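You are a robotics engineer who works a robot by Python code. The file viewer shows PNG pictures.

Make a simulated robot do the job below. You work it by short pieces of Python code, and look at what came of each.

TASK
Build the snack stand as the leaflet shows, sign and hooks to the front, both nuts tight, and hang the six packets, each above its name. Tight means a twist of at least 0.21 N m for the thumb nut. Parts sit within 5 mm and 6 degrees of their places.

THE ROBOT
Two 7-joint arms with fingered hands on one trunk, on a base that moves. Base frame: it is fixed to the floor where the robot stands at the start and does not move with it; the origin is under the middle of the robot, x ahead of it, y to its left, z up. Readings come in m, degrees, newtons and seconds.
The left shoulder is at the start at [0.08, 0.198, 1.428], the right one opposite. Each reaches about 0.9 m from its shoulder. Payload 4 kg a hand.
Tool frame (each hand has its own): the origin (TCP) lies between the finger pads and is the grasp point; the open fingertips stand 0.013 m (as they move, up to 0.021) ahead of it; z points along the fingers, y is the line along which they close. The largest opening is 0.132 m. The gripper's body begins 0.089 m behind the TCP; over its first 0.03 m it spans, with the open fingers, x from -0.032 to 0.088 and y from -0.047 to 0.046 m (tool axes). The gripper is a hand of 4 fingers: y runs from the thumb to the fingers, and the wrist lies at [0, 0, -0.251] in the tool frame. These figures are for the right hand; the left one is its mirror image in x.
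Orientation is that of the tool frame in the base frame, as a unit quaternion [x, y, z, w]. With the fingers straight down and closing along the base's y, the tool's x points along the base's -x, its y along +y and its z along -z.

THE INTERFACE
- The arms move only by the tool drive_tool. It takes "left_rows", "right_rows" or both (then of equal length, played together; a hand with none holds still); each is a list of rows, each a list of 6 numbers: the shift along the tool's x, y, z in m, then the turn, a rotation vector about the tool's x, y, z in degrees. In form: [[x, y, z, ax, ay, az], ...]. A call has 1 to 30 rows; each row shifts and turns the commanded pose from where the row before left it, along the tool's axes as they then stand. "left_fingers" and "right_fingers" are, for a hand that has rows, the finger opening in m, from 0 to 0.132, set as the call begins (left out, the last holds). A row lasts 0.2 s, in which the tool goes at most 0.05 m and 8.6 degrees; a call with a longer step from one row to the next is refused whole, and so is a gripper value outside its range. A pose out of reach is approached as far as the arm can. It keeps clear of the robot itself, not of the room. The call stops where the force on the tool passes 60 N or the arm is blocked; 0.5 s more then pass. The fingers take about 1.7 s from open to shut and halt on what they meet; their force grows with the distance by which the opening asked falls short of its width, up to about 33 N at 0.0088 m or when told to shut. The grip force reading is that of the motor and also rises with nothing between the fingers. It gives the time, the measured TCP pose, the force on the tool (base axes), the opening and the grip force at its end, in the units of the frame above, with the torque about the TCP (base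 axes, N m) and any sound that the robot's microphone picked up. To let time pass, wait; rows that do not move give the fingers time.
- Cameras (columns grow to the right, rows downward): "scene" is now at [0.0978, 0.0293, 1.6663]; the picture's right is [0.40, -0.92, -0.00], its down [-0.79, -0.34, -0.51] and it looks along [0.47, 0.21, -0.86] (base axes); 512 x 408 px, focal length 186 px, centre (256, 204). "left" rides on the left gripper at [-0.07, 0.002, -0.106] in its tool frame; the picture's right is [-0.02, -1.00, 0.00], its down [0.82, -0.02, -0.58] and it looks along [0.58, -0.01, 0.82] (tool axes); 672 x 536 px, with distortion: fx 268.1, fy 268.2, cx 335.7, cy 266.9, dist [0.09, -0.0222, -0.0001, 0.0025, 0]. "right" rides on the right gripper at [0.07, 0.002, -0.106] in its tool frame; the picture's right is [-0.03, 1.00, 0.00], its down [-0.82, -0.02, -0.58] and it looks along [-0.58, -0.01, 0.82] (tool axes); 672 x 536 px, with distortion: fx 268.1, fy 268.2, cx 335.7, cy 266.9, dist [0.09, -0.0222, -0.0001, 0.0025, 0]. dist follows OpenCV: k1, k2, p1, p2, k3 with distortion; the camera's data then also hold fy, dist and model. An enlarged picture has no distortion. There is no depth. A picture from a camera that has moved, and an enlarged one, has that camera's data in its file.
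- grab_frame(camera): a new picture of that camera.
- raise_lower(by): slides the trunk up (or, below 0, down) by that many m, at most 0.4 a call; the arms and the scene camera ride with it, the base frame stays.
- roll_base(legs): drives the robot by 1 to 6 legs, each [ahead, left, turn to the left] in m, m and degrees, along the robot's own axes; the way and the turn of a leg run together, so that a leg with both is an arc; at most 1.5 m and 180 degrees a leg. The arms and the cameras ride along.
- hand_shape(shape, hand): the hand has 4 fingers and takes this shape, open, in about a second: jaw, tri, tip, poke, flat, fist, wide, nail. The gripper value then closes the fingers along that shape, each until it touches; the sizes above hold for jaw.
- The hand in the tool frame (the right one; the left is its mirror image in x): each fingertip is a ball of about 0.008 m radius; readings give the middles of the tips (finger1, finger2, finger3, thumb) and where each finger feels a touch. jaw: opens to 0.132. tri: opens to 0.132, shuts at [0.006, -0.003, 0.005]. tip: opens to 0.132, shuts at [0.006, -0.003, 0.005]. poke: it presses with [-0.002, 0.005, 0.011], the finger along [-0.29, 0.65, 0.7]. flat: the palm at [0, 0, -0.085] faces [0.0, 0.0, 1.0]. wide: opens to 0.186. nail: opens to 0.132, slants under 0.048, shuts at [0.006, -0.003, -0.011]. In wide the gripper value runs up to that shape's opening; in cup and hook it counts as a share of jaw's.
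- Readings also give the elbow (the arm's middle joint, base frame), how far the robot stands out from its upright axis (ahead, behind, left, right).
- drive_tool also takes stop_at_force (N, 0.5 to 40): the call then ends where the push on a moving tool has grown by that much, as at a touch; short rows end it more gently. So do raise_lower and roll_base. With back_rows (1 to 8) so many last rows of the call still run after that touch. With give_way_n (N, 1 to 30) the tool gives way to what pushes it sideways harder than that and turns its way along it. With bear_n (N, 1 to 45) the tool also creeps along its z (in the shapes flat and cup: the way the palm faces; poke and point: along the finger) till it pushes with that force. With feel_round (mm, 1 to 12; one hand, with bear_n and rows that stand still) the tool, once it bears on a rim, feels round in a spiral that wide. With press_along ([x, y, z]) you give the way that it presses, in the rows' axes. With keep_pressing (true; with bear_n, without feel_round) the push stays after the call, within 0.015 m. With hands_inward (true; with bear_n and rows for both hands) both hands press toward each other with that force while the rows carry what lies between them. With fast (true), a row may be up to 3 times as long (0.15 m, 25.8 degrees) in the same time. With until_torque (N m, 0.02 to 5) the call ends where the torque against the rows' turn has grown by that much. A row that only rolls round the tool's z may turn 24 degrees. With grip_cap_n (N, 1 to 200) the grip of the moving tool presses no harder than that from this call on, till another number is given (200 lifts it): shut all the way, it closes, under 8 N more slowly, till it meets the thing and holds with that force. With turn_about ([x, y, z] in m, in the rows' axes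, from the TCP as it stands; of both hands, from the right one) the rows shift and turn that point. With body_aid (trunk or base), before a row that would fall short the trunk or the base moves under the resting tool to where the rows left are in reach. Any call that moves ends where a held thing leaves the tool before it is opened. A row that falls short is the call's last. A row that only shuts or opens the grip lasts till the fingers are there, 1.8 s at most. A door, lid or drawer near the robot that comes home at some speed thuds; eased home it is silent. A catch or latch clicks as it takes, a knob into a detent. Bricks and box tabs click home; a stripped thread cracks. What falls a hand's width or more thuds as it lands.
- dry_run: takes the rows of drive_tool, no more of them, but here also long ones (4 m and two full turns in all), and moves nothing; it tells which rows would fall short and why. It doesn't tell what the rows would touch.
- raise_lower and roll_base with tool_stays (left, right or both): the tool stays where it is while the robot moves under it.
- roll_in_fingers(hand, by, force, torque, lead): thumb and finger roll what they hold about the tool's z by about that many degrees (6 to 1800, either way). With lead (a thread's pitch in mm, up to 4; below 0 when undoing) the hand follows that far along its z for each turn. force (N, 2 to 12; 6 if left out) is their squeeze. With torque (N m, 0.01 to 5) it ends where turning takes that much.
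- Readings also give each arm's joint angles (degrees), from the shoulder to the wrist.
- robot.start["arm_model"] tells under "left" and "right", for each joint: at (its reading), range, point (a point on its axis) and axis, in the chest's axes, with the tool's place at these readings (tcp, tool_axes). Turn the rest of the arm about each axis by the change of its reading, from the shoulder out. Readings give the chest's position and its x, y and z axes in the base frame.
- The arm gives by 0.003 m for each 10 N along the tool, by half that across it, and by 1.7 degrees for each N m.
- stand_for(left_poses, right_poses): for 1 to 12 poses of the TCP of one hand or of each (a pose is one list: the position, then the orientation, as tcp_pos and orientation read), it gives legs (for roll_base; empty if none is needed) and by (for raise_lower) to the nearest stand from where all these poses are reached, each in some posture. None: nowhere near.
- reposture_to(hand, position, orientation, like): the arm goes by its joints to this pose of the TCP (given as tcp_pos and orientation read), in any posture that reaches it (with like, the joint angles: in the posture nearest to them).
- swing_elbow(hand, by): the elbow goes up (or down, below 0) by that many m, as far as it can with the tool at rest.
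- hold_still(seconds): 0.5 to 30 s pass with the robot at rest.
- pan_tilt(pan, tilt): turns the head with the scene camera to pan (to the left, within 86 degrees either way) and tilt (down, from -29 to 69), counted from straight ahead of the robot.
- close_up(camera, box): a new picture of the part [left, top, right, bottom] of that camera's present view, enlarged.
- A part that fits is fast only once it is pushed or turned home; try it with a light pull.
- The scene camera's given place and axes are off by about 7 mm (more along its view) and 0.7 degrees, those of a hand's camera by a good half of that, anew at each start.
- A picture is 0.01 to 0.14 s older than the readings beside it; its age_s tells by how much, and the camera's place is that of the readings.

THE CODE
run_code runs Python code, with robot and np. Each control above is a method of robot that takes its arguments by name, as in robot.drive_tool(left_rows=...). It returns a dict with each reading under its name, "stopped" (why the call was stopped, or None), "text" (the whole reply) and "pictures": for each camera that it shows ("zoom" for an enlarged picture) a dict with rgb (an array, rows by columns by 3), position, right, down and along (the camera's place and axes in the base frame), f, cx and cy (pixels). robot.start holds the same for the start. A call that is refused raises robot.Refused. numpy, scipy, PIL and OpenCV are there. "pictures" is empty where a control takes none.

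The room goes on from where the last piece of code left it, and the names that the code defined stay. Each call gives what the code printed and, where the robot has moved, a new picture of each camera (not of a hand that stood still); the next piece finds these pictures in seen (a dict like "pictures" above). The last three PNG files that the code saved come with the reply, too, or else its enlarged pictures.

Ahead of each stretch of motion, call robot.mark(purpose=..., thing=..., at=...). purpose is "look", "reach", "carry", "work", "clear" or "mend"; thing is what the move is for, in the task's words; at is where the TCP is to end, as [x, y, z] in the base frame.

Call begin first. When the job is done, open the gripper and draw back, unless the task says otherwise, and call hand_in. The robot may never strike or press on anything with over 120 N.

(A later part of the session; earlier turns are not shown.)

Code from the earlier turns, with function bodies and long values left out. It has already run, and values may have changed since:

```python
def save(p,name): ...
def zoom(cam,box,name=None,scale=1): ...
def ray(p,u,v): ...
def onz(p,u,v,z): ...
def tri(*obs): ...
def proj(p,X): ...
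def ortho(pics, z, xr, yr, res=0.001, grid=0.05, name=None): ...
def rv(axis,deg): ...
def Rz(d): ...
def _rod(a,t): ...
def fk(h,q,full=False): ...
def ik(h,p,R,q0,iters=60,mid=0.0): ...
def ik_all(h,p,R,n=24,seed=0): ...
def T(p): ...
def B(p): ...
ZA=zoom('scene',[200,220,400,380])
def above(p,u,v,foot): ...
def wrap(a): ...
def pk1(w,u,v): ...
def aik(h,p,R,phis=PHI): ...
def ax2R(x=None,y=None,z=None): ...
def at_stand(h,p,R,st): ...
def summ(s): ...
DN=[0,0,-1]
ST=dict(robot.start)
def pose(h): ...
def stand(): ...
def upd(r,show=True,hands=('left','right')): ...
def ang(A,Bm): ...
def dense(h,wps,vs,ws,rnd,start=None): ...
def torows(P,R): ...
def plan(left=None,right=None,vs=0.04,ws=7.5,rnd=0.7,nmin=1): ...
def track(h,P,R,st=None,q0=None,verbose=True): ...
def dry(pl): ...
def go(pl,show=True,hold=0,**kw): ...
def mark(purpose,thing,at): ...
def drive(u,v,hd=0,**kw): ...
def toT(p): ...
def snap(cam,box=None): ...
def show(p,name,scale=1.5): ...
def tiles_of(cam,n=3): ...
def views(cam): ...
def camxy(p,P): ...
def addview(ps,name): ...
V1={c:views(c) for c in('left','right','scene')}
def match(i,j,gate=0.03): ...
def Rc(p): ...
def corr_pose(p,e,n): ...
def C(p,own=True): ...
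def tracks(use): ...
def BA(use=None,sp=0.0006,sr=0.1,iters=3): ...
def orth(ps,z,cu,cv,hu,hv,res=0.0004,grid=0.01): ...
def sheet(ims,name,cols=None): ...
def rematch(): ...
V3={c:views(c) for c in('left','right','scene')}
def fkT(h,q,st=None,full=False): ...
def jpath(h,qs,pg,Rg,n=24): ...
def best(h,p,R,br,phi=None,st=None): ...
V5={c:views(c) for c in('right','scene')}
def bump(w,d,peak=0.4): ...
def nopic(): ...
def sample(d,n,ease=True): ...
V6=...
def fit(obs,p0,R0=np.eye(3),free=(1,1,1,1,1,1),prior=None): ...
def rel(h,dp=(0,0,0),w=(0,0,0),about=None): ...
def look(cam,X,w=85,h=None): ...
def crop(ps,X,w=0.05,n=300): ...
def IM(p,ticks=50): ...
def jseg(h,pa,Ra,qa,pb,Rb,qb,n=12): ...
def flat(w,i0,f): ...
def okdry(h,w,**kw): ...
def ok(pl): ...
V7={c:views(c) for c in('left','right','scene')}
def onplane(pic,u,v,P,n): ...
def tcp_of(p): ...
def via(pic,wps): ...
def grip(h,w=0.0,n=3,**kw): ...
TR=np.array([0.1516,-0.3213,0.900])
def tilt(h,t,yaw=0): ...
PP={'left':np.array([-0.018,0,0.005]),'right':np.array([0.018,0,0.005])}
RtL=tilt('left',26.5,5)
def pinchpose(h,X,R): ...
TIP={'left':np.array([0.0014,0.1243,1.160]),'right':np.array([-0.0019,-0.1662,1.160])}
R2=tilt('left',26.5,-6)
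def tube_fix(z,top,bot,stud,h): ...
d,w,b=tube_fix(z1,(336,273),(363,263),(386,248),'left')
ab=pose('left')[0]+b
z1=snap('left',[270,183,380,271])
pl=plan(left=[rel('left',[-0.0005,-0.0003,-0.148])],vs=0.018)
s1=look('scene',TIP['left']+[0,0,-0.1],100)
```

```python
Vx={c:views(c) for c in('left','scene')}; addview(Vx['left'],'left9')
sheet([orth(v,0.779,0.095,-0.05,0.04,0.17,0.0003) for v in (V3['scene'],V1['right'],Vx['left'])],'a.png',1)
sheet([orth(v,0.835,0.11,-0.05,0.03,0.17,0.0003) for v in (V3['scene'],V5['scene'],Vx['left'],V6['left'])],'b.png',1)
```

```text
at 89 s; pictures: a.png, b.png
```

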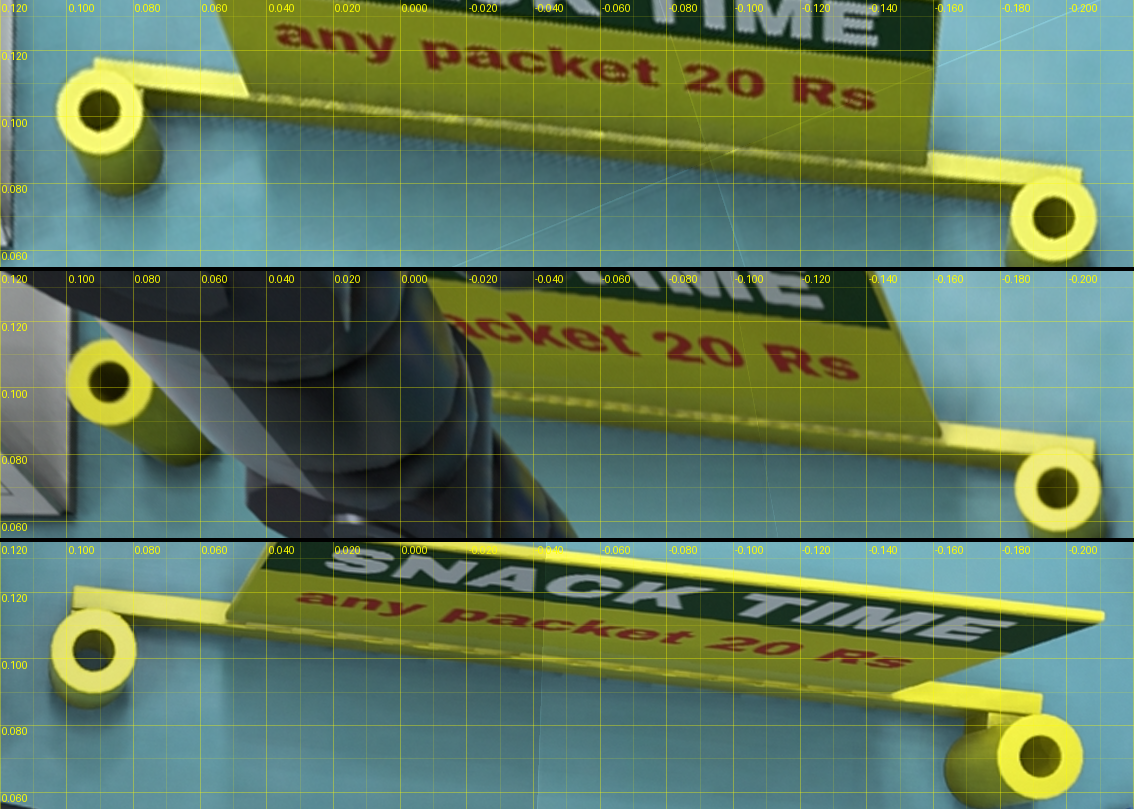

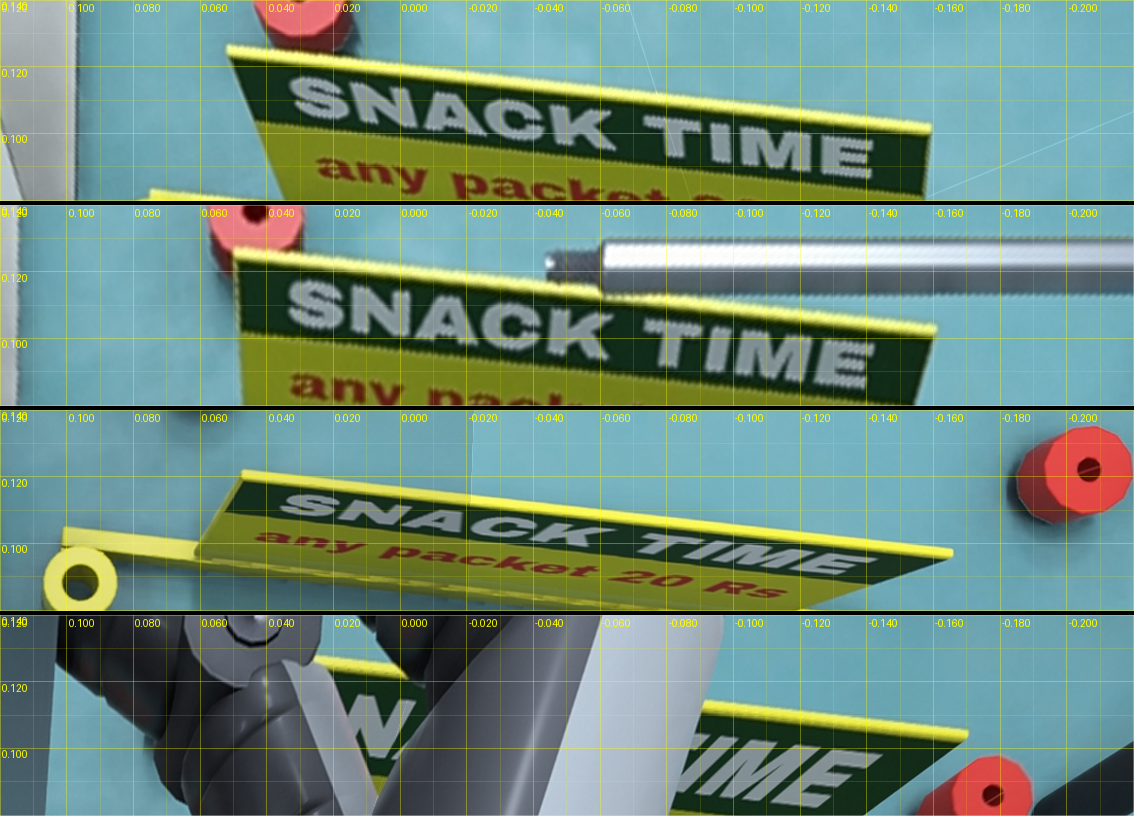

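```python
NL=np.array([0.191,0.046,0.7675]); NR=np.array([0.147,-0.2698,0.7675])
S1b=np.array([-0.42,-0.245,0,1.418])
RN=ax2R(x=[-1,0,0],z=DN); RtR=tilt('right',25.2,12)
st=S1b.copy(); st[3]=1.30
print(summ(at_stand('left',NL,RN,st)),summ(at_stand('left',NL+[0,0,0.17],RN,S1b)),summ(at_stand('right',*pinchpose('right',[0.1516,-0.3213,0.855],RtR),st)),summ(at_stand('right',*pinchpose('right',[0.1516,-0.3213,1.05],RtR),S1b)))
mark('clear','tube',[-0.125,0.215,1.05])
r=grip('left',0.04,n=2)
p,R=pose('left')
pl=plan(left=[(p+[-0.06,0.006,0],R),([-0.125,0.215,1.05],tilt('left',26.5,0))],rnd=0.4); r=dry(pl); assert ok(pl)
r=go(pl,left_fingers=0.03)
nopic()
```

```text
+[-20..-8]m18 -[-20..-8]m30  +[-12..0]m24 -[-12..0]m44  +[-4..20]m20 -[-4..20]m48  +[8..32]m32 -[8..32]m40
t 90.1 stopped: None stand [-0.605 -0.02   0.127  1.418]
  left [-0.0189  0.125   1.0624] x [-0.888  0.094 -0.45 ] z [ 0.447 -0.054 -0.893] F [-0.   0.5  1.2] M [-0.02 -0.02 -0.01] w 0.0402 gf 0.1 q [  -6  -13   62   70   38 -113  127] elb [-0.414  0.166  1.173]
  extra {'left_mean force': [-0.15, 0.15, 0.17], 'right_mean force': [0.05, -0.01, 0.09], "left joints allow a turn about the tool's z of": [310.0, -50.0]}
left ok, least margin 35 at 1 end q [   7  -28   51  101   45 -122  126] phi [24, 28, 28, 28, 28, 28]
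6 rows; dry: every row is in reach
left fingertips at the last pose, as now bent (base frame): [[0.424, 0.603, 1.053], [0.392, 0.596, 1.038], [0.402, 0.543, 1.037], [0.434, 0.548, 1.053]]
t 91.9 stopped: None stand [-0.606 -0.021  0.127  1.419]
  left [-0.1261  0.2165  1.0498] x [-0.895  0.002 -0.446] z [ 0.446  0.002 -0.895] F [ 1.1 -0.3  0.1] M [-0.01  0.01 -0.01] w 0.03 gf 0.1 q [   8  -38   67   91   41 -114  121] elb [-0.522  0.181  1.155]
  extra {"left joints allow a turn about the tool's z of": [310.0, -50.0]}
at 92 s; pictures: scene, left, z.png
```

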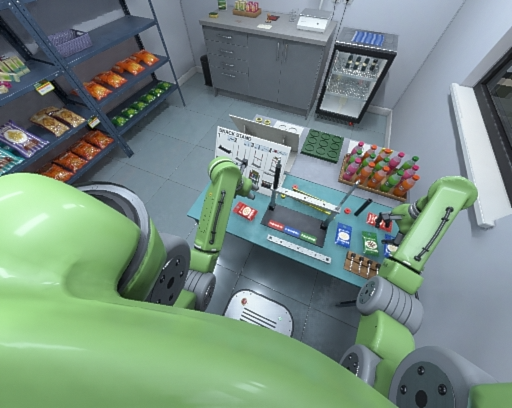

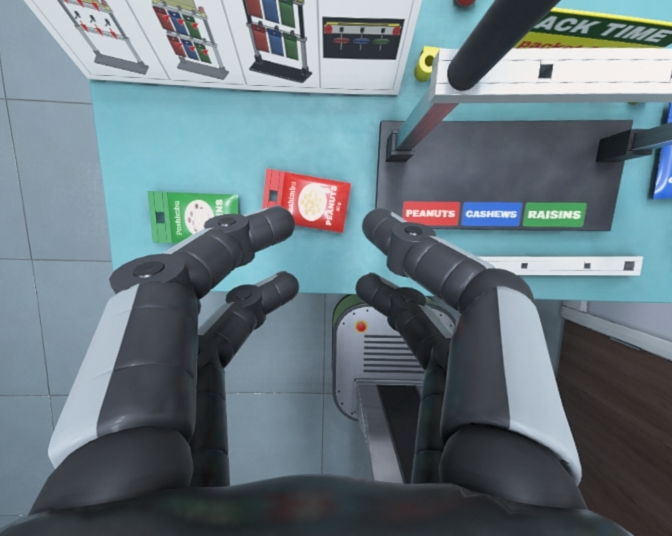

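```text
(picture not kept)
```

```python
leg=T(onz(ZA,505/2,303/2,0.0)); print(leg); assert leg[1]<-0.52
mark('reach','thumb nut',[0.06,-0.008,1.05])
r=upd(robot.roll_base(legs=[[0.01,-0.2,0],[0.176,-0.025,0]]))
V10={c:views(c) for c in('left','right','scene')}
p,R=pose('left')
wL=[([0.13,0.03,1.02],tilt('left',10,0)),([0.191,0.046,0.94],RN)]
wR=[pinchpose('right',[0.1516,-0.3213,1.06],RtR)]
pl=plan(left=wL,right=wR,rnd=0.6); r=dry(pl); nopic()
```

```text
[-0.1981 -0.5516  0.    ]
t 96.0 stopped: None stand [-0.417 -0.24   0.546  1.417]
  left [0.0619 0.0008 1.0496] x [-0.897 -0.003 -0.443] z [ 0.443  0.005 -0.897] F [0.2 0.2 0.1] M [0.01 0.02 0.04] w 0.03 gf 0.1 q [   8  -37   65   92   42 -116  122] elb [-0.331 -0.041  1.153]
  right [ 0.0929 -0.537   1.0505] x [-0.451  0.893  0.004] z [-0.003  0.002 -1.   ] F [-0.4  0.8  0.1] M [-0.03  0.03 -0.02] w 0.0423 gf 0.1 q [  14   -4   64   58   72 -162   32] elb [-0.19  -0.471  1.197]
left ok, least margin 30 at 5 end q [   9   28   24   46   41 -119  121] phi [24, 24, 24, 24, 24, 20, 16, 16, 12, 12, 8, 8, 4, 0, 0, 0]
right ok, least margin 5 at 1 end q [ -13  -16   60   77   39 -118  131] phi [20, 20, 20, 20, 20, 20, 20, 20, 24, 24, 24, 24, 24, 24, 24, 24]
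16 rows; dry: every row is in reach
left fingertips at the last pose, as now bent (base frame): [[0.764, 0.488, 0.936], [0.729, 0.482, 0.935], [0.737, 0.437, 0.935], [0.773, 0.443, 0.936]]
right fingertips at the last pose, as now bent (base frame): [[0.789, 0.068, 1.062], [0.759, 0.056, 1.047], [0.737, 0.109, 1.047], [0.768, 0.122, 1.063]]
at 96 s; pictures: scene, right, left, z.png
```

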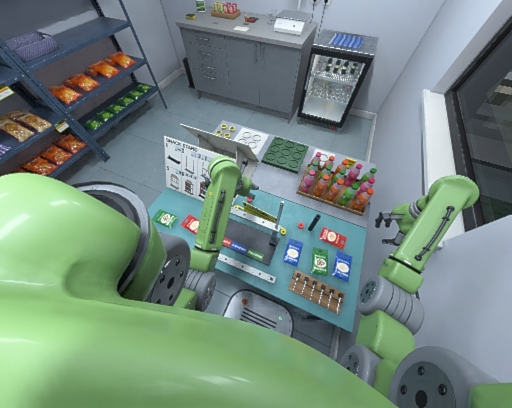

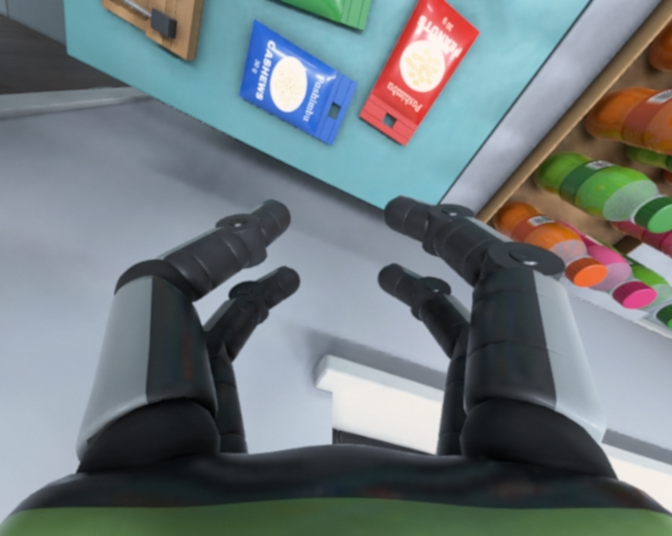

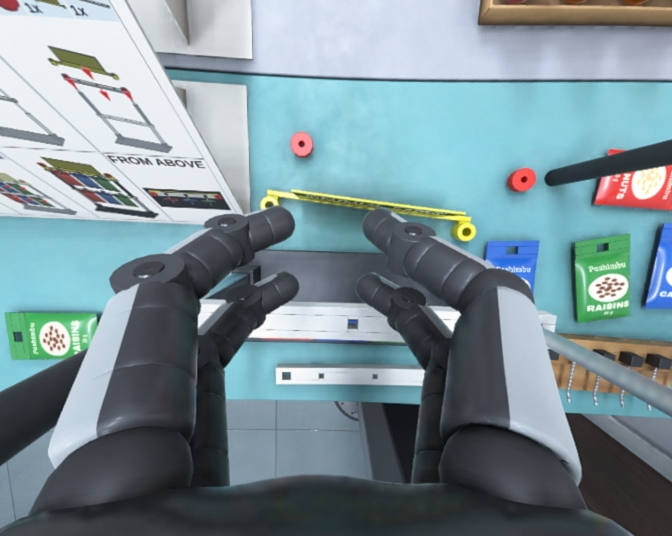

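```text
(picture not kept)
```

```python
assert ok(pl)
mark('reach','thumb nut and tube',NL)
r=go(pl,left_fingers=0.028,right_fingers=0.04)
r=upd(robot.raise_lower(by=-0.11))
zl=look('left',NL,110); zr=look('right',TR,110); s1=look('scene',[0.02,0.05,1.05],130)
sheet([IM(zl,0),IM(zr,0)],'a.png'); show(s1,'b.png',1.3)
```

```text
t 100.3 stopped: None stand [-0.418 -0.238  0.546  1.419]
  left [0.1919 0.0455 0.9405] x [-1.    -0.005 -0.004] z [ 0.004 -0.002 -1.   ] F [ 0.4  0.5 -0.8] M [-0.   -0.01  0.02] w 0.0277 gf 0.0 q [   9   24   36   34   38 -114  119] elb [-0.118 -0.005  1.214]
  right [ 0.1311 -0.3225  1.0599] x [0.883 0.189 0.43 ] z [ 0.42   0.09  -0.903] F [-0.1  0.7 -1.4] M [-0.01 -0.02  0.01] w 0.0395 gf 0.1 q [ -14  -27   80   61   33 -108  126] elb [-0.261 -0.416  1.194]
  extra {"left joints allow a turn about the tool's z of": [290.0, -60.0], "right joints allow a turn about the tool's z of": [50.0, -310.0]}
t 102.4 stopped: None stand [-0.418 -0.239  0.546  1.309]
  left [0.1906 0.0453 0.8315] x [-1.    -0.005 -0.004] z [ 0.004 -0.002 -1.   ] F [ 0.6 -0.9 -1. ] M [0.05 0.   0.03] w 0.0277 gf 0.1 q [   9   24   35   35   38 -115  119] elb [-0.117 -0.004  1.099]
  right [ 0.132  -0.3244  0.9497] x [0.883 0.189 0.43 ] z [ 0.42   0.09  -0.903] F [ 0.3 -0.2 -0.3] M [0.   0.   0.01] w 0.0395 gf 0.1 q [ -13  -27   80   61   33 -107  126] elb [-0.263 -0.418  1.088]
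at 102 s; pictures: scene, right, left, a.png, b.png
```

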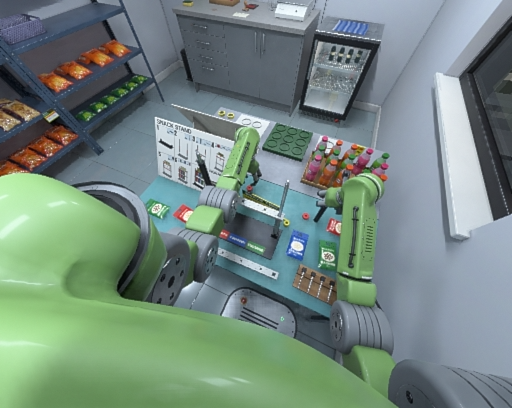

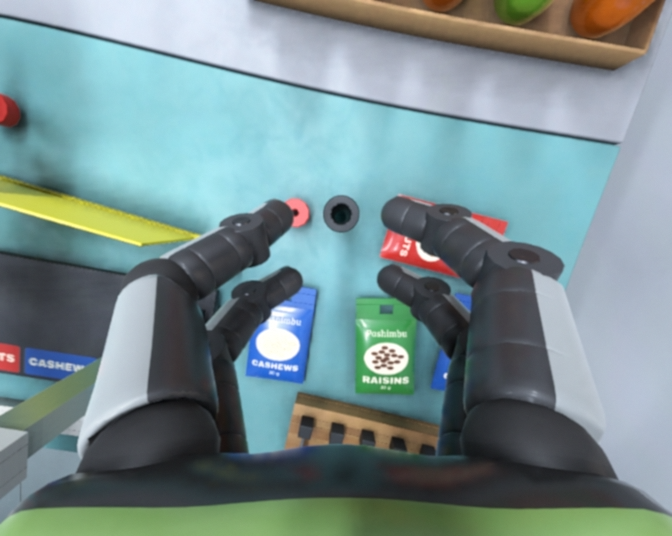

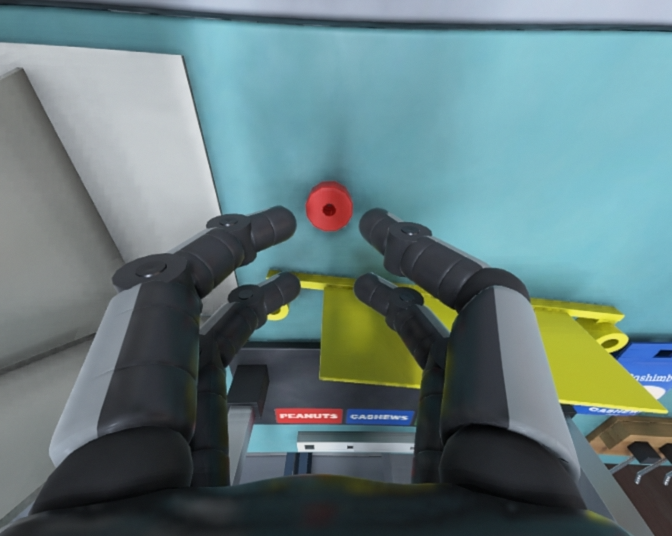

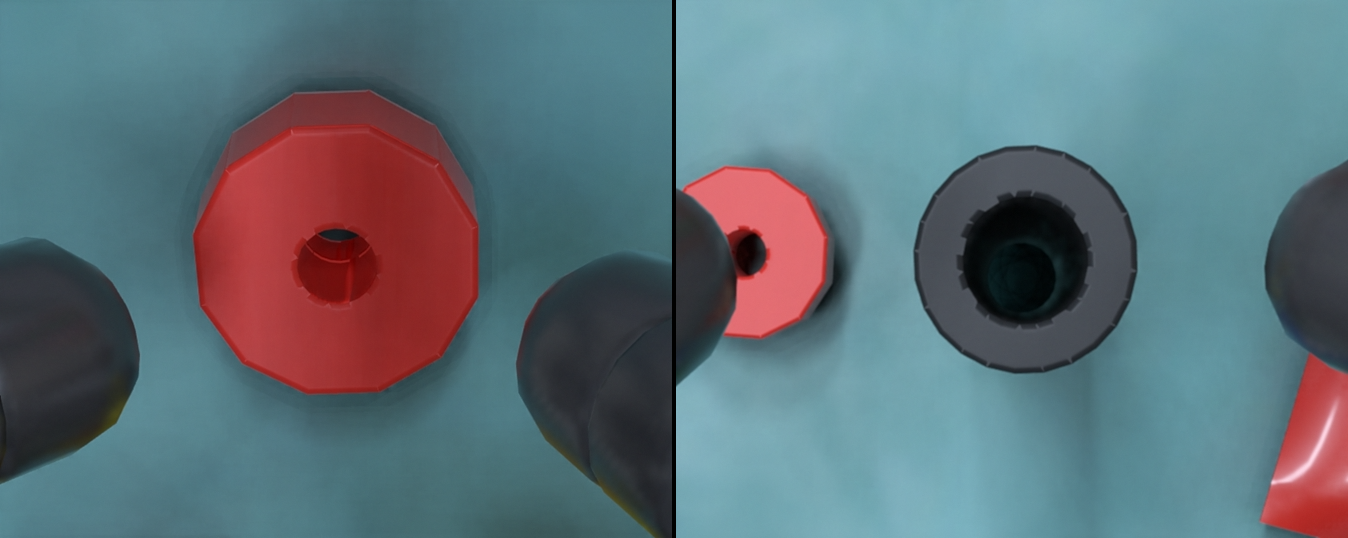

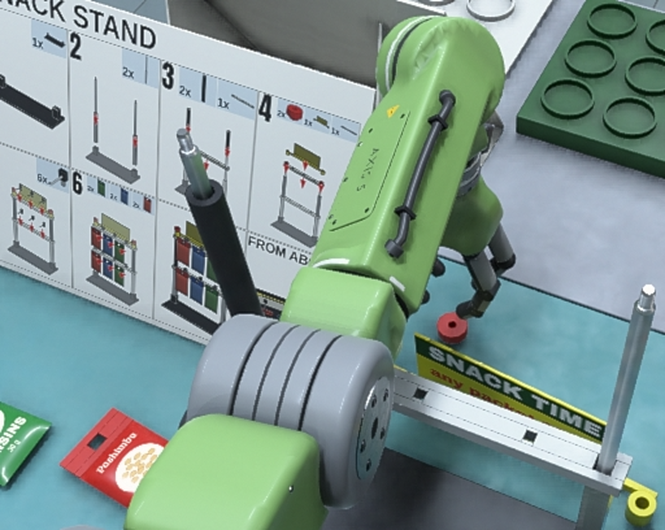

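```python
n=onz(C(zl),337,266,0.7675); print(n,[onz(C(zl),u,v,0.7675) for u,v in((194,237),(479,299),(292,127),(382,391))])
tb=onz(C(zr),1026-676,259,0.900); print(tb,np.linalg.norm(onz(C(zr),915-676,259,0.9)-onz(C(zr),1137-676,259,0.9)))
pl=plan(left=via(zl,[([n[0],n[1],0.79],RN),([n[0],n[1],0.7665],RN)]),right=via(zr,[pinchpose('right',[tb[0],tb[1],0.91],RtR),pinchpose('right',[tb[0],tb[1],0.855],RtR)]),vs=0.016,rnd=0.4); assert ok(pl)
r=go(pl,right_fingers=0.036)
a=snap('left',[246,170,416,306]); b=snap('right',[250,140,420,276]); sheet([IM(a,0),IM(b,0)],'a.png')
print(onz(C(a),336,268,0.7675))
```

```text
[0.1908 0.0457 0.7675] [array([0.1938, 0.0613, 0.7675]), array([0.1873, 0.0299, 0.7675]), array([0.2061, 0.0506, 0.7675]), array([0.1756, 0.0404, 0.7675])]
[ 0.1529 -0.3225  0.9   ] 0.023729798543115223
t 104.3 stopped: None stand [-0.418 -0.239  0.546  1.309]
  left [0.1917 0.0451 0.7665] x [-1.     0.007  0.001] z [-0.001  0.006 -1.   ] F [ 0.3 -0.2 -0.1] M [-0.03 -0.    0.02] w 0.0277 gf 0.1 q [   9   30   23   30   30 -100  111] elb [-0.105 -0.007  1.094]
  right [ 0.1343 -0.3238  0.8517] x [0.885 0.187 0.426] z [ 0.417  0.089 -0.905] F [-0.2 -0.2  0.2] M [-0.03  0.01  0.  ] w 0.0346 gf 0.1 q [-13 -25  68  58  26 -90 118] elb [-0.271 -0.421  1.055]
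  extra {"left joints allow a turn about the tool's z of": [280.0, -60.0], "right joints allow a turn about the tool's z of": [50.0, -290.0]}
[0.2067 0.0454 0.7675]
at 104 s; pictures: scene, right, left, a.png
```

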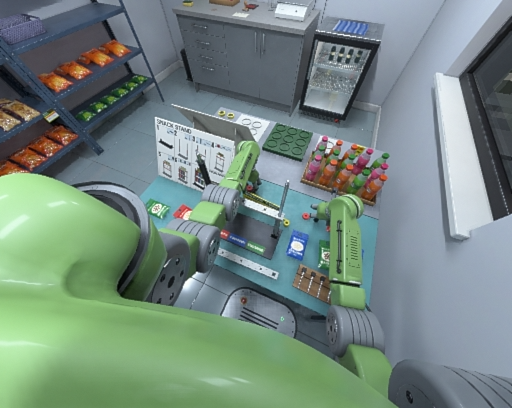

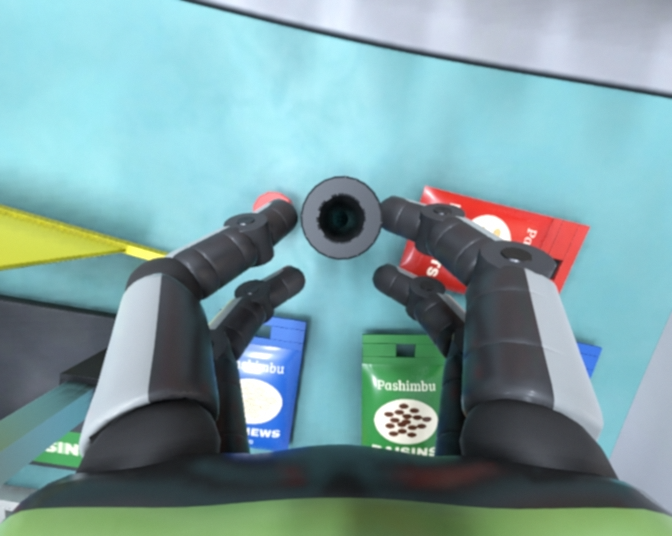

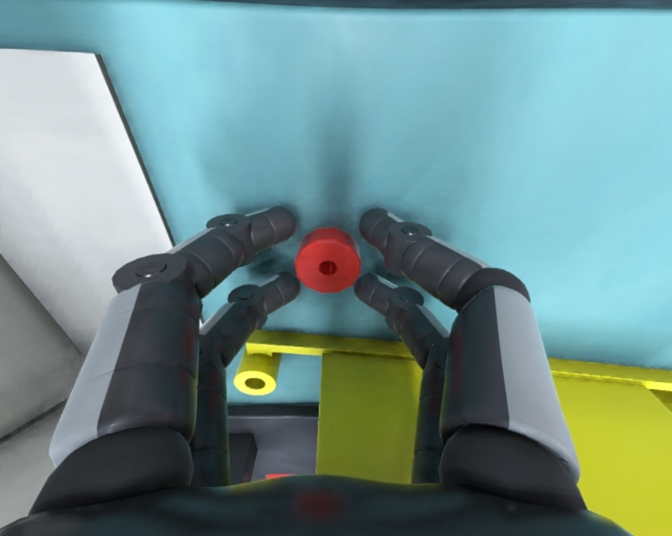

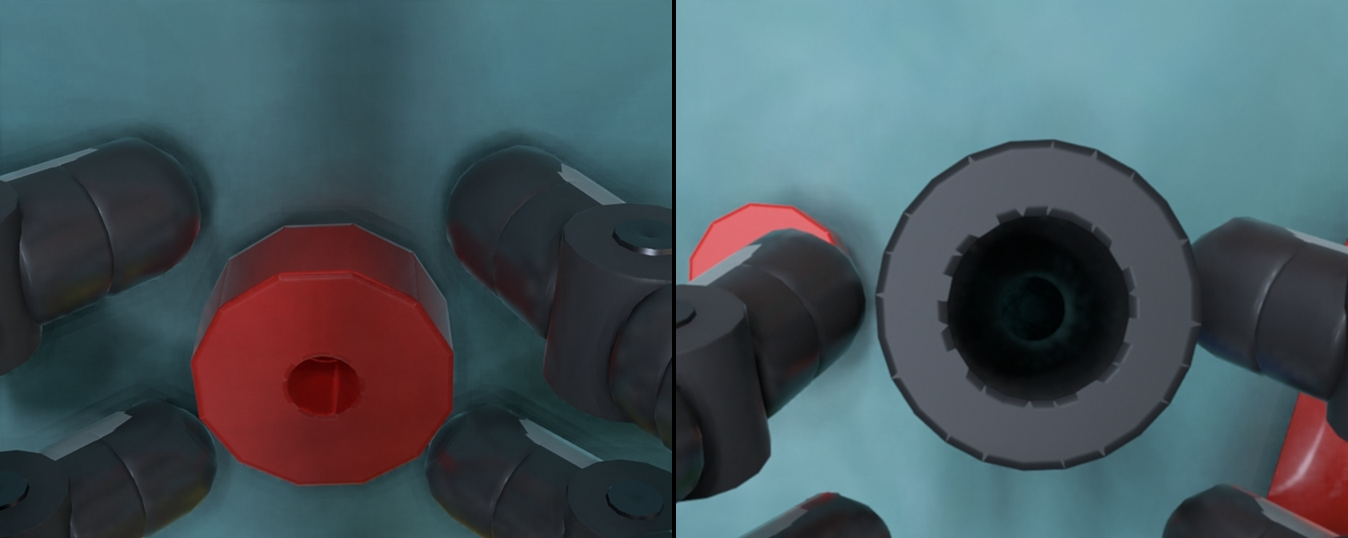

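```python
pp,Rp=tcp_of(a); print(Rp.T@(onz(C(a),323,384,0.7675)-pp))
r=upd(robot.drive_tool(left_rows=[[0]*6]*5,right_rows=[[0]*6]*5,left_fingers=0.0,right_fingers=0.0,grip_cap_n=15))
print(ST['left_fingertips'],ST['right_fingertips'])
a=snap('left',[246,170,416,306]); b=snap('right',[250,140,420,276]); sheet([IM(a,0),IM(b,0)],'a.png')
```

```text
[ 0.0002 -0.0006 -0.0014]
t 106.4 stopped: None stand [-0.418 -0.239  0.546  1.309]
  left [0.1924 0.0452 0.7669] x [-1.     0.005  0.001] z [-0.001  0.006 -1.   ] F [1.3 0.2 0.5] M [ 0.03 -0.04 -0.02] w 0.0045 gf 14.7 q [   9   31   22   30   30 -100  111] elb [-0.105 -0.005  1.094]
  right [ 0.1344 -0.3238  0.8517] x [0.885 0.187 0.426] z [ 0.417  0.089 -0.905] F [0.3 0.9 0.7] M [0.   0.01 0.02] w 0.0141 gf 14.4 q [-13 -24  68  58  26 -90 118] elb [-0.271 -0.421  1.055]
  extra {'left_mean force': [-0.11, -0.07, -0.08], 'left_touch': [[-0.0133, 0.0035, 0.0023], [0.0144, 0.0033, 0.0026], [0.0148, -0.0062, 0.004], [-0.0145, -0.0011, 0.0015]], 'right_mean force': [-0.14, -0.06, 0.25], 'right_touch': [[0.0191, 0.0118, 0.0048], None, None, [0.0176, -0.0116, 0.004]], "left joints allow a turn about the tool's z of": [280.0, -60.0], "right joints allow a turn about the tool's z of": [50.0, -290.0]}
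[[-0.0183, 0.0056, 0.002], [0.018, 0.0032, 0.0028], [0.0175, -0.009, 0.0041], [-0.0205, -0.0021, 0.0027]] [[0.0178, 0.017, 0.0046], [-0.0186, 0.0052, 0.0036], [-0.0182, -0.0045, 0.0044], [0.0181, -0.0158, 0.004]]
at 106 s; pictures: scene, right, left, a.png
```

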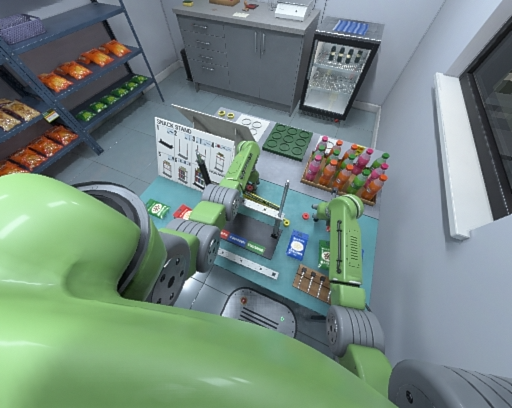

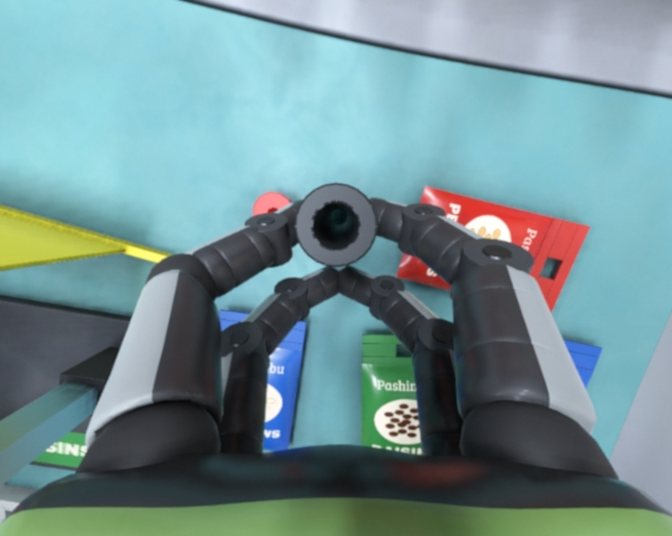

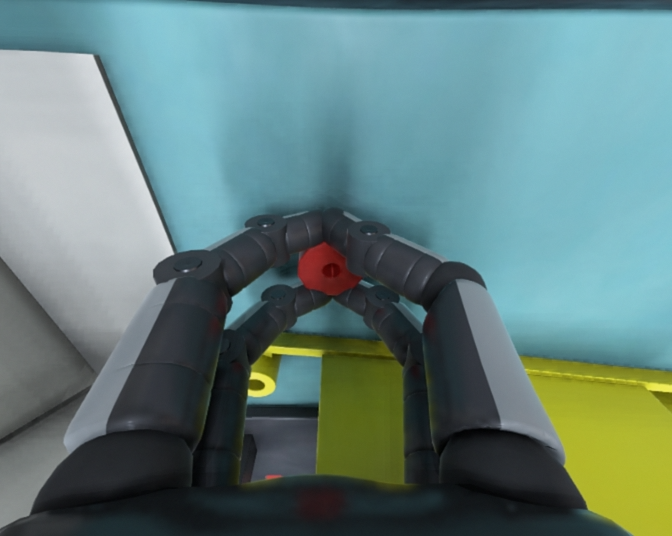

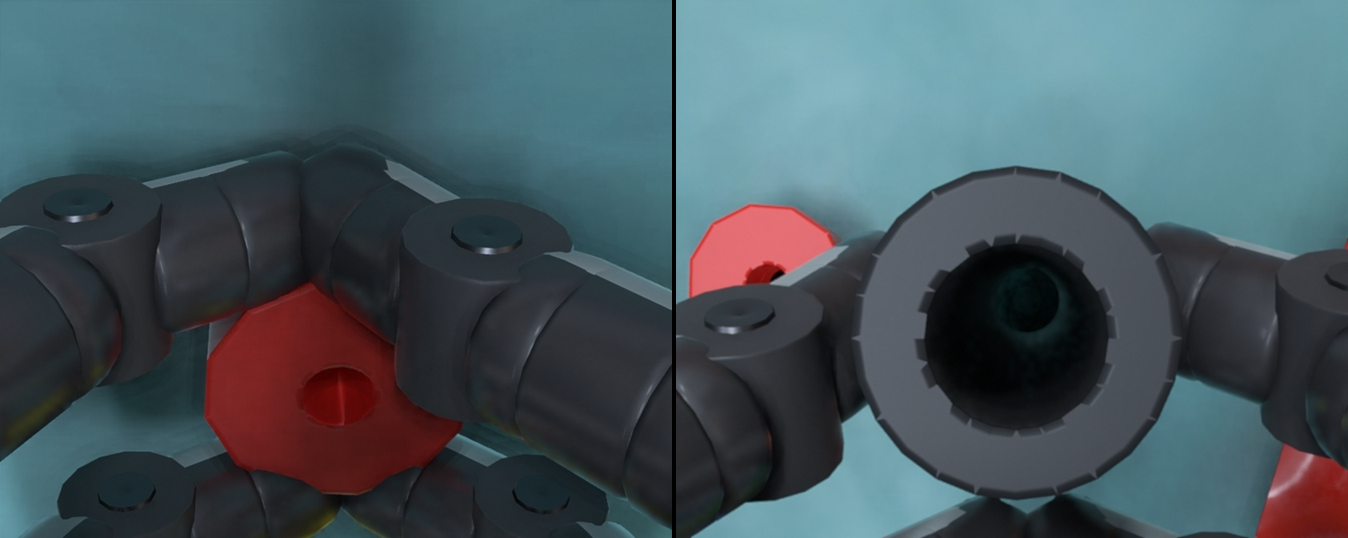

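```python
r=grip('left',0.021,n=2)
a=snap('left',[246,170,416,306])
r=grip('left',0.0,n=6,grip_cap_n=6); print(ST['left_fingertips'])
b=snap('left',[246,170,416,306]); sheet([IM(a,0),IM(b,0)],'a.png')
```

```text
t 107.7 stopped: None stand [-0.418 -0.239  0.546  1.309]
  left [0.1924 0.0451 0.7669] x [-1.     0.005  0.001] z [-0.001  0.006 -1.   ] F [-0.2  0.1  0.9] M [-0.03 -0.03  0.02] w 0.0199 gf 0.1 q [   9   31   22   30   30 -100  111] elb [-0.105 -0.005  1.094]
  extra {'left_mean force': [0.09, -0.13, 0.06], 'right_mean force': [-0.01, 0.07, -0.01], 'right_touch': [[0.0187, 0.0125, 0.0054], None, None, [0.0184, -0.0106, 0.0042]], "left joints allow a turn about the tool's z of": [280.0, -60.0]}
t 109.3 stopped: None stand [-0.418 -0.239  0.546  1.309]
  left [0.1924 0.0452 0.7668] x [-1.     0.005  0.001] z [-0.001  0.006 -1.   ] F [ 0.9 -0.1  0. ] M [ 0.03 -0.03 -0.01] w 0.0 gf 6.3 q [   9   31   22   30   30 -100  111] elb [-0.105 -0.005  1.094]
  extra {'left_mean force': [-0.03, -0.18, 0.17], 'left_touch': [[-0.0142, 0.0049, 0.005], [0.0132, 0.0062, 0.0039], [0.0131, -0.0068, 0.0053], [-0.0154, 0.0001, 0.0057]], 'right_mean force': [0.0, -0.06, -0.04], 'right_touch': [[0.0191, 0.0113, 0.005], None, None, [0.0174, -0.0104, 0.0038]], "left joints allow a turn about the tool's z of": [280.0, -60.0]}
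[[-0.0183, 0.0061, 0.0052], [0.0175, 0.0087, 0.0049], [0.0176, -0.0082, 0.0053], [-0.0198, -0.0024, 0.0054]]
at 109 s; pictures: scene, left, a.png
```

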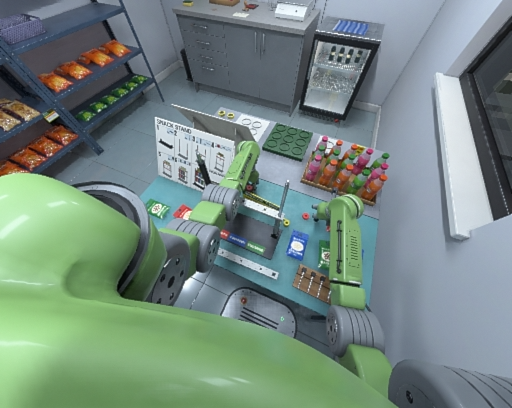

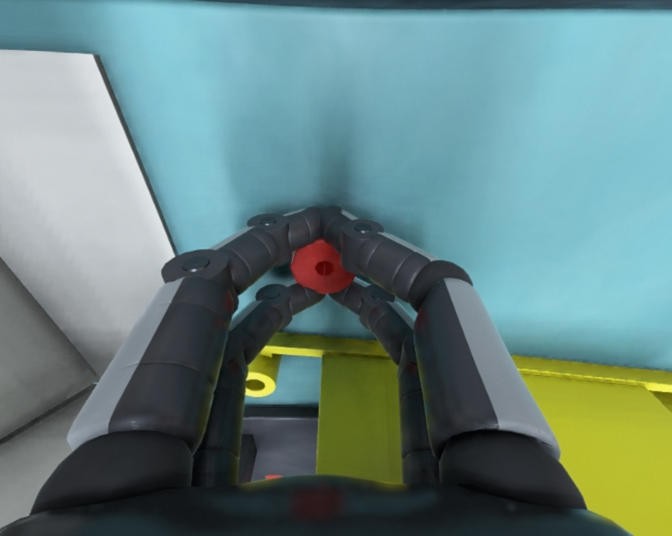

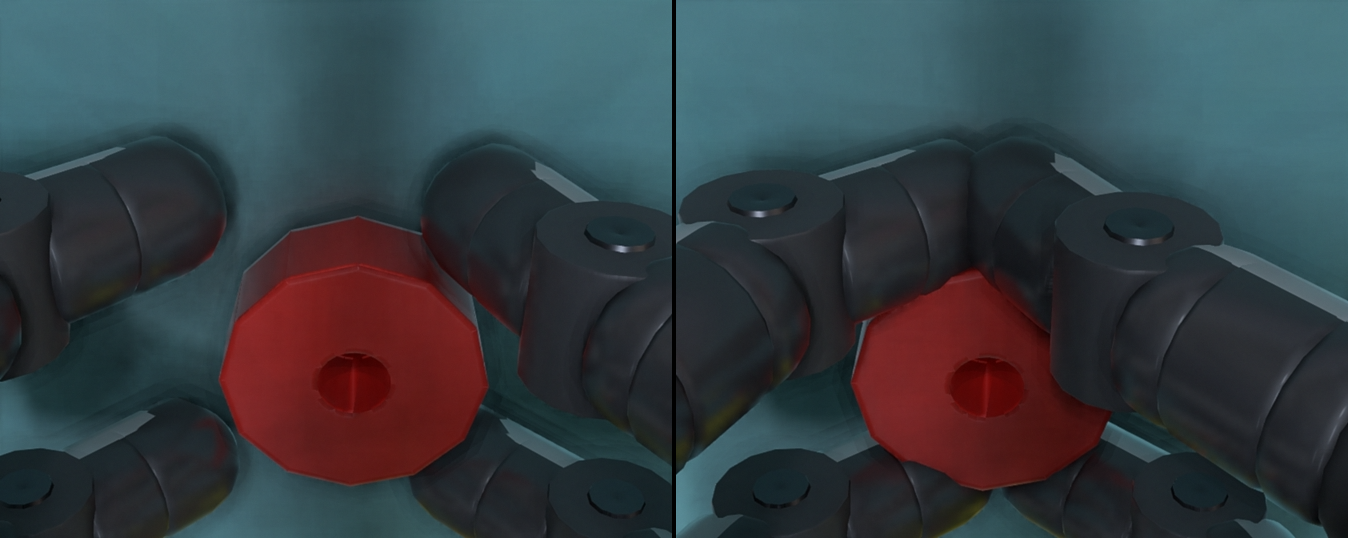

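```python
mark('carry','thumb nut and tube',[0.191,0.046,0.88])
r=upd(robot.raise_lower(by=0.112)); print(ST['left_fingertips'])
a=snap('left',[246,170,416,306]); b=snap('right',[250,140,420,276]); sheet([IM(a,0),IM(b,0)],'a.png')
```

```text
t 111.2 stopped: None stand [-0.417 -0.239  0.546  1.419]
  left [0.1927 0.0469 0.8782] x [-1.     0.007  0.003] z [-0.003  0.006 -1.   ] F [ 0.2 -1.5  0.1] M [-0.02 -0.03  0.05] w 0.0 gf 6.3 q [   8   30   24   30   31 -100  112] elb [-0.106 -0.003  1.202]
  right [ 0.137  -0.3237  0.9631] x [0.885 0.188 0.426] z [ 0.417  0.087 -0.905] F [-0.1  0.3 -0.7] M [0.   0.02 0.02] w 0.0132 gf 15.2 q [-13 -25  68  57  26 -90 118] elb [-0.273 -0.42   1.168]
  extra {'left_touch': [[-0.0136, 0.005, 0.0051], [0.0137, 0.0063, 0.0047], [0.0125, -0.006, 0.0055], [-0.0149, -0.0004, 0.0043]], 'right_touch': [[0.0187, 0.0118, 0.0065], None, None, [0.0184, -0.0112, 0.0032]]}
[[-0.0183, 0.0061, 0.0052], [0.0175, 0.0087, 0.0049], [0.0176, -0.0082, 0.0053], [-0.0198, -0.0024, 0.0054]]
at 111 s; pictures: scene, right, left, a.png
```

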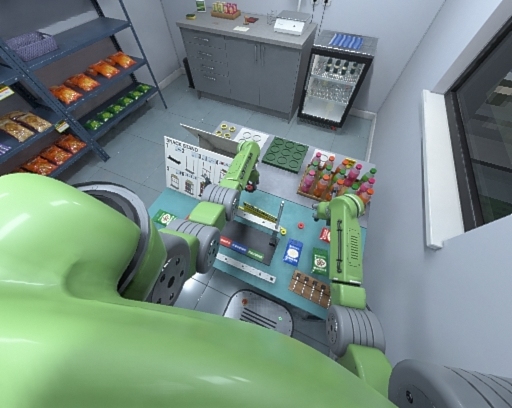

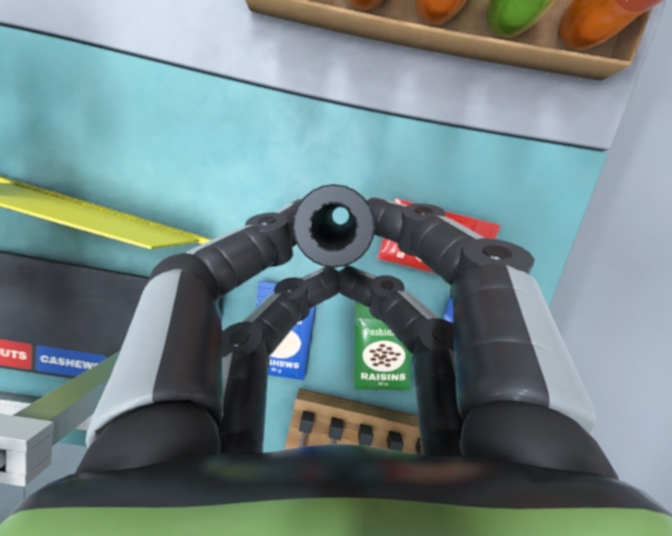

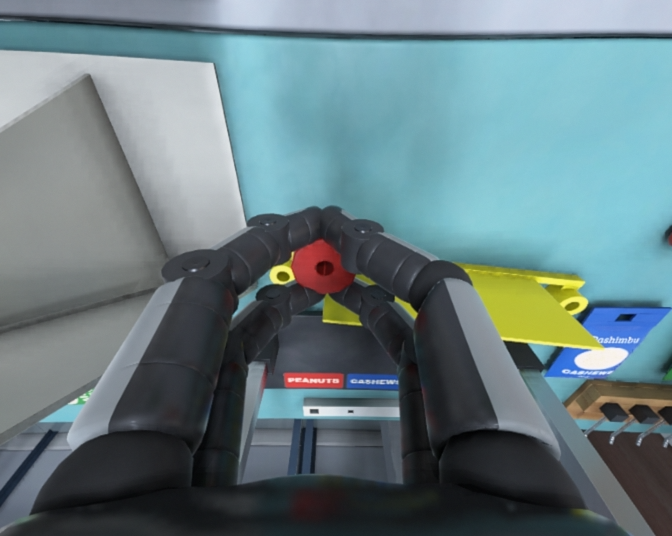

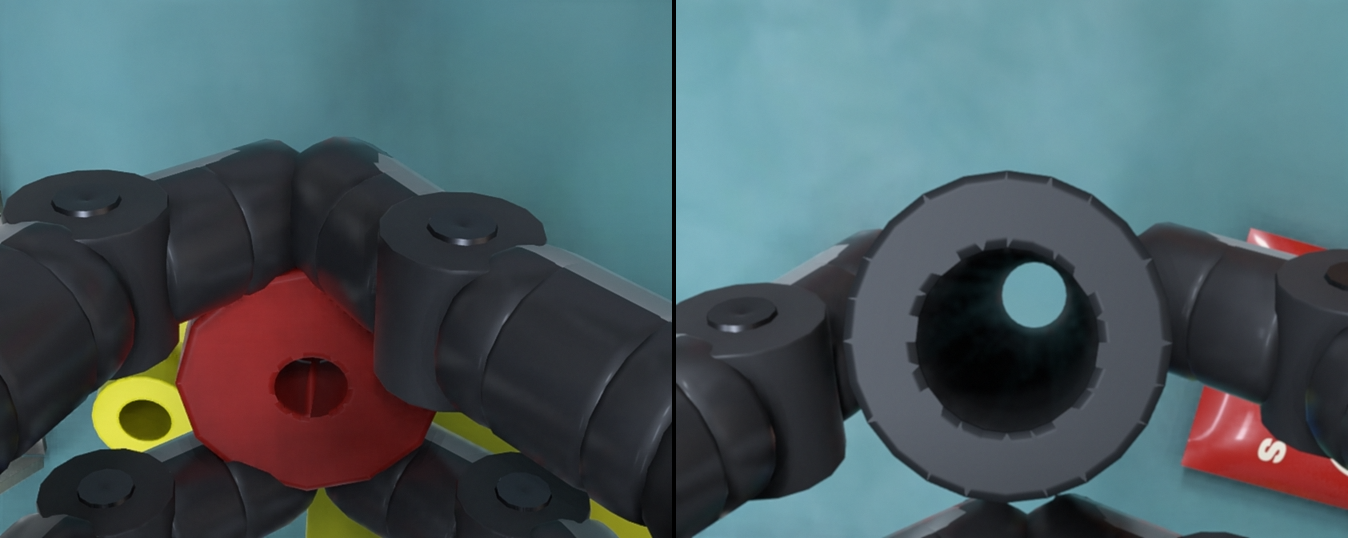

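```python
R3=tilt('right',25.2,-3)
wL=[([0.185,0.04,1.0],RN),([0.12,0.02,1.035],Rz(-25)@RN),([0.03,-0.01,1.035],Rz(-50)@RN)]
wR=[pinchpose('right',[0.18,-0.305,1.29],R3)]
pl=plan(left=wL,right=wR,rnd=0.6); r=dry(pl); assert ok(pl)
mark('carry','tube',pinchpose('right',[-0.002,-0.166,1.28],R3)[0])
r=go(pl)
s=stand(); print(s)
r=upd(robot.roll_base(legs=[[-0.175,0.01,-0.3],[-0.01,0.13,-0.2]]))
z1=snap('right',[282,175,392,263]); s1=look('scene',TIP['right']+[0,0,0.04],70)
sheet([IM(z1,0),IM(s1,0)],'a.png')
```

```text
left ok, least margin 12 at 12 end q [   4  -29   83   59   60 -148   95] phi [-12, -4, 0, 4, 8, 8, 12, 16, 16, 16, 16, 16]
right ok, least margin 2 at 12 end q [ -19    7   93   37   50 -148  167] phi [8, 12, 16, 20, 24, 28, 32, 36, 40, 40, 40, 40]
12 rows; dry: every row is in reach
left fingertips at the last pose, as now bent (base frame): [[0.622, 0.37, 1.03], [0.595, 0.395, 1.031], [0.585, 0.382, 1.03], [0.617, 0.363, 1.03]]
right fingertips at the last pose, as now bent (base frame): [[0.806, 0.098, 1.291], [0.773, 0.106, 1.276], [0.771, 0.116, 1.276], [0.802, 0.131, 1.291]]
t 114.1 stopped: None stand [-0.417 -0.238  0.546  1.423]
  left [ 0.0296 -0.0104  1.0349] x [-0.646  0.763 -0.002] z [ 0.002 -0.001 -1.   ] F [-0.1 -0.4 -0.3] M [-0.01 -0.01  0.01] w 0.0 gf 5.7 q [   4  -26   78   63   64 -152   99] elb [-0.263 -0.033  1.195]
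  right [ 0.16   -0.3056  1.2888] x [ 0.904 -0.042  0.425] z [ 0.424 -0.019 -0.905] F [ 0.3  0.5 -0.9] M [0.02 0.01 0.03] w 0.013 gf 15.2 q [ -19    6   93   38   52 -150  168] elb [-0.17  -0.377  1.318]
  extra {'left_touch': [[-0.0138, 0.004, 0.0048], [0.0147, 0.0047, 0.0042], [0.013, -0.005, 0.0049], [-0.0166, 0.0001, 0.004]], 'right_touch': [[0.0188, 0.0119, 0.0042], None, None, [0.0177, -0.0111, 0.0036]], "left joints allow a turn about the tool's z of": [280.0, -80.0], "right joints allow a turn about the tool's z of": [0.0, -350.0]}
[-0.4169 -0.2383  0.5459  1.4227]
t 117.1 stopped: None stand [-0.602 -0.1    0.074  1.422]
  left [-0.1527  0.1236  1.0357] x [-0.639  0.769 -0.004] z [-0.001 -0.006 -1.   ] F [ 0.4 -0.5 -0.1] M [-0.02  0.    0.  ] w 0.0 gf 5.6 q [   4  -26   78   63   64 -152   99] elb [-0.447  0.1    1.197]
  right [-0.0253 -0.1719  1.2883] x [ 0.904 -0.056  0.424] z [ 0.424 -0.027 -0.905] F [ 0.2  0.3 -0.4] M [-0.    0.03  0.  ] w 0.013 gf 15.0 q [ -19    7   93   38   52 -150  168] elb [-0.357 -0.243  1.318]
  extra {'left_touch': [[-0.0137, 0.0036, 0.0053], [0.0148, 0.0048, 0.004], [0.0138, -0.0057, 0.0056], [-0.0167, -0.0001, 0.0044]], 'right_touch': [[0.0187, 0.0122, 0.005], None, None, [0.0188, -0.0116, 0.0033]]}
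at 117 s; pictures: scene, right, left, a.png
```

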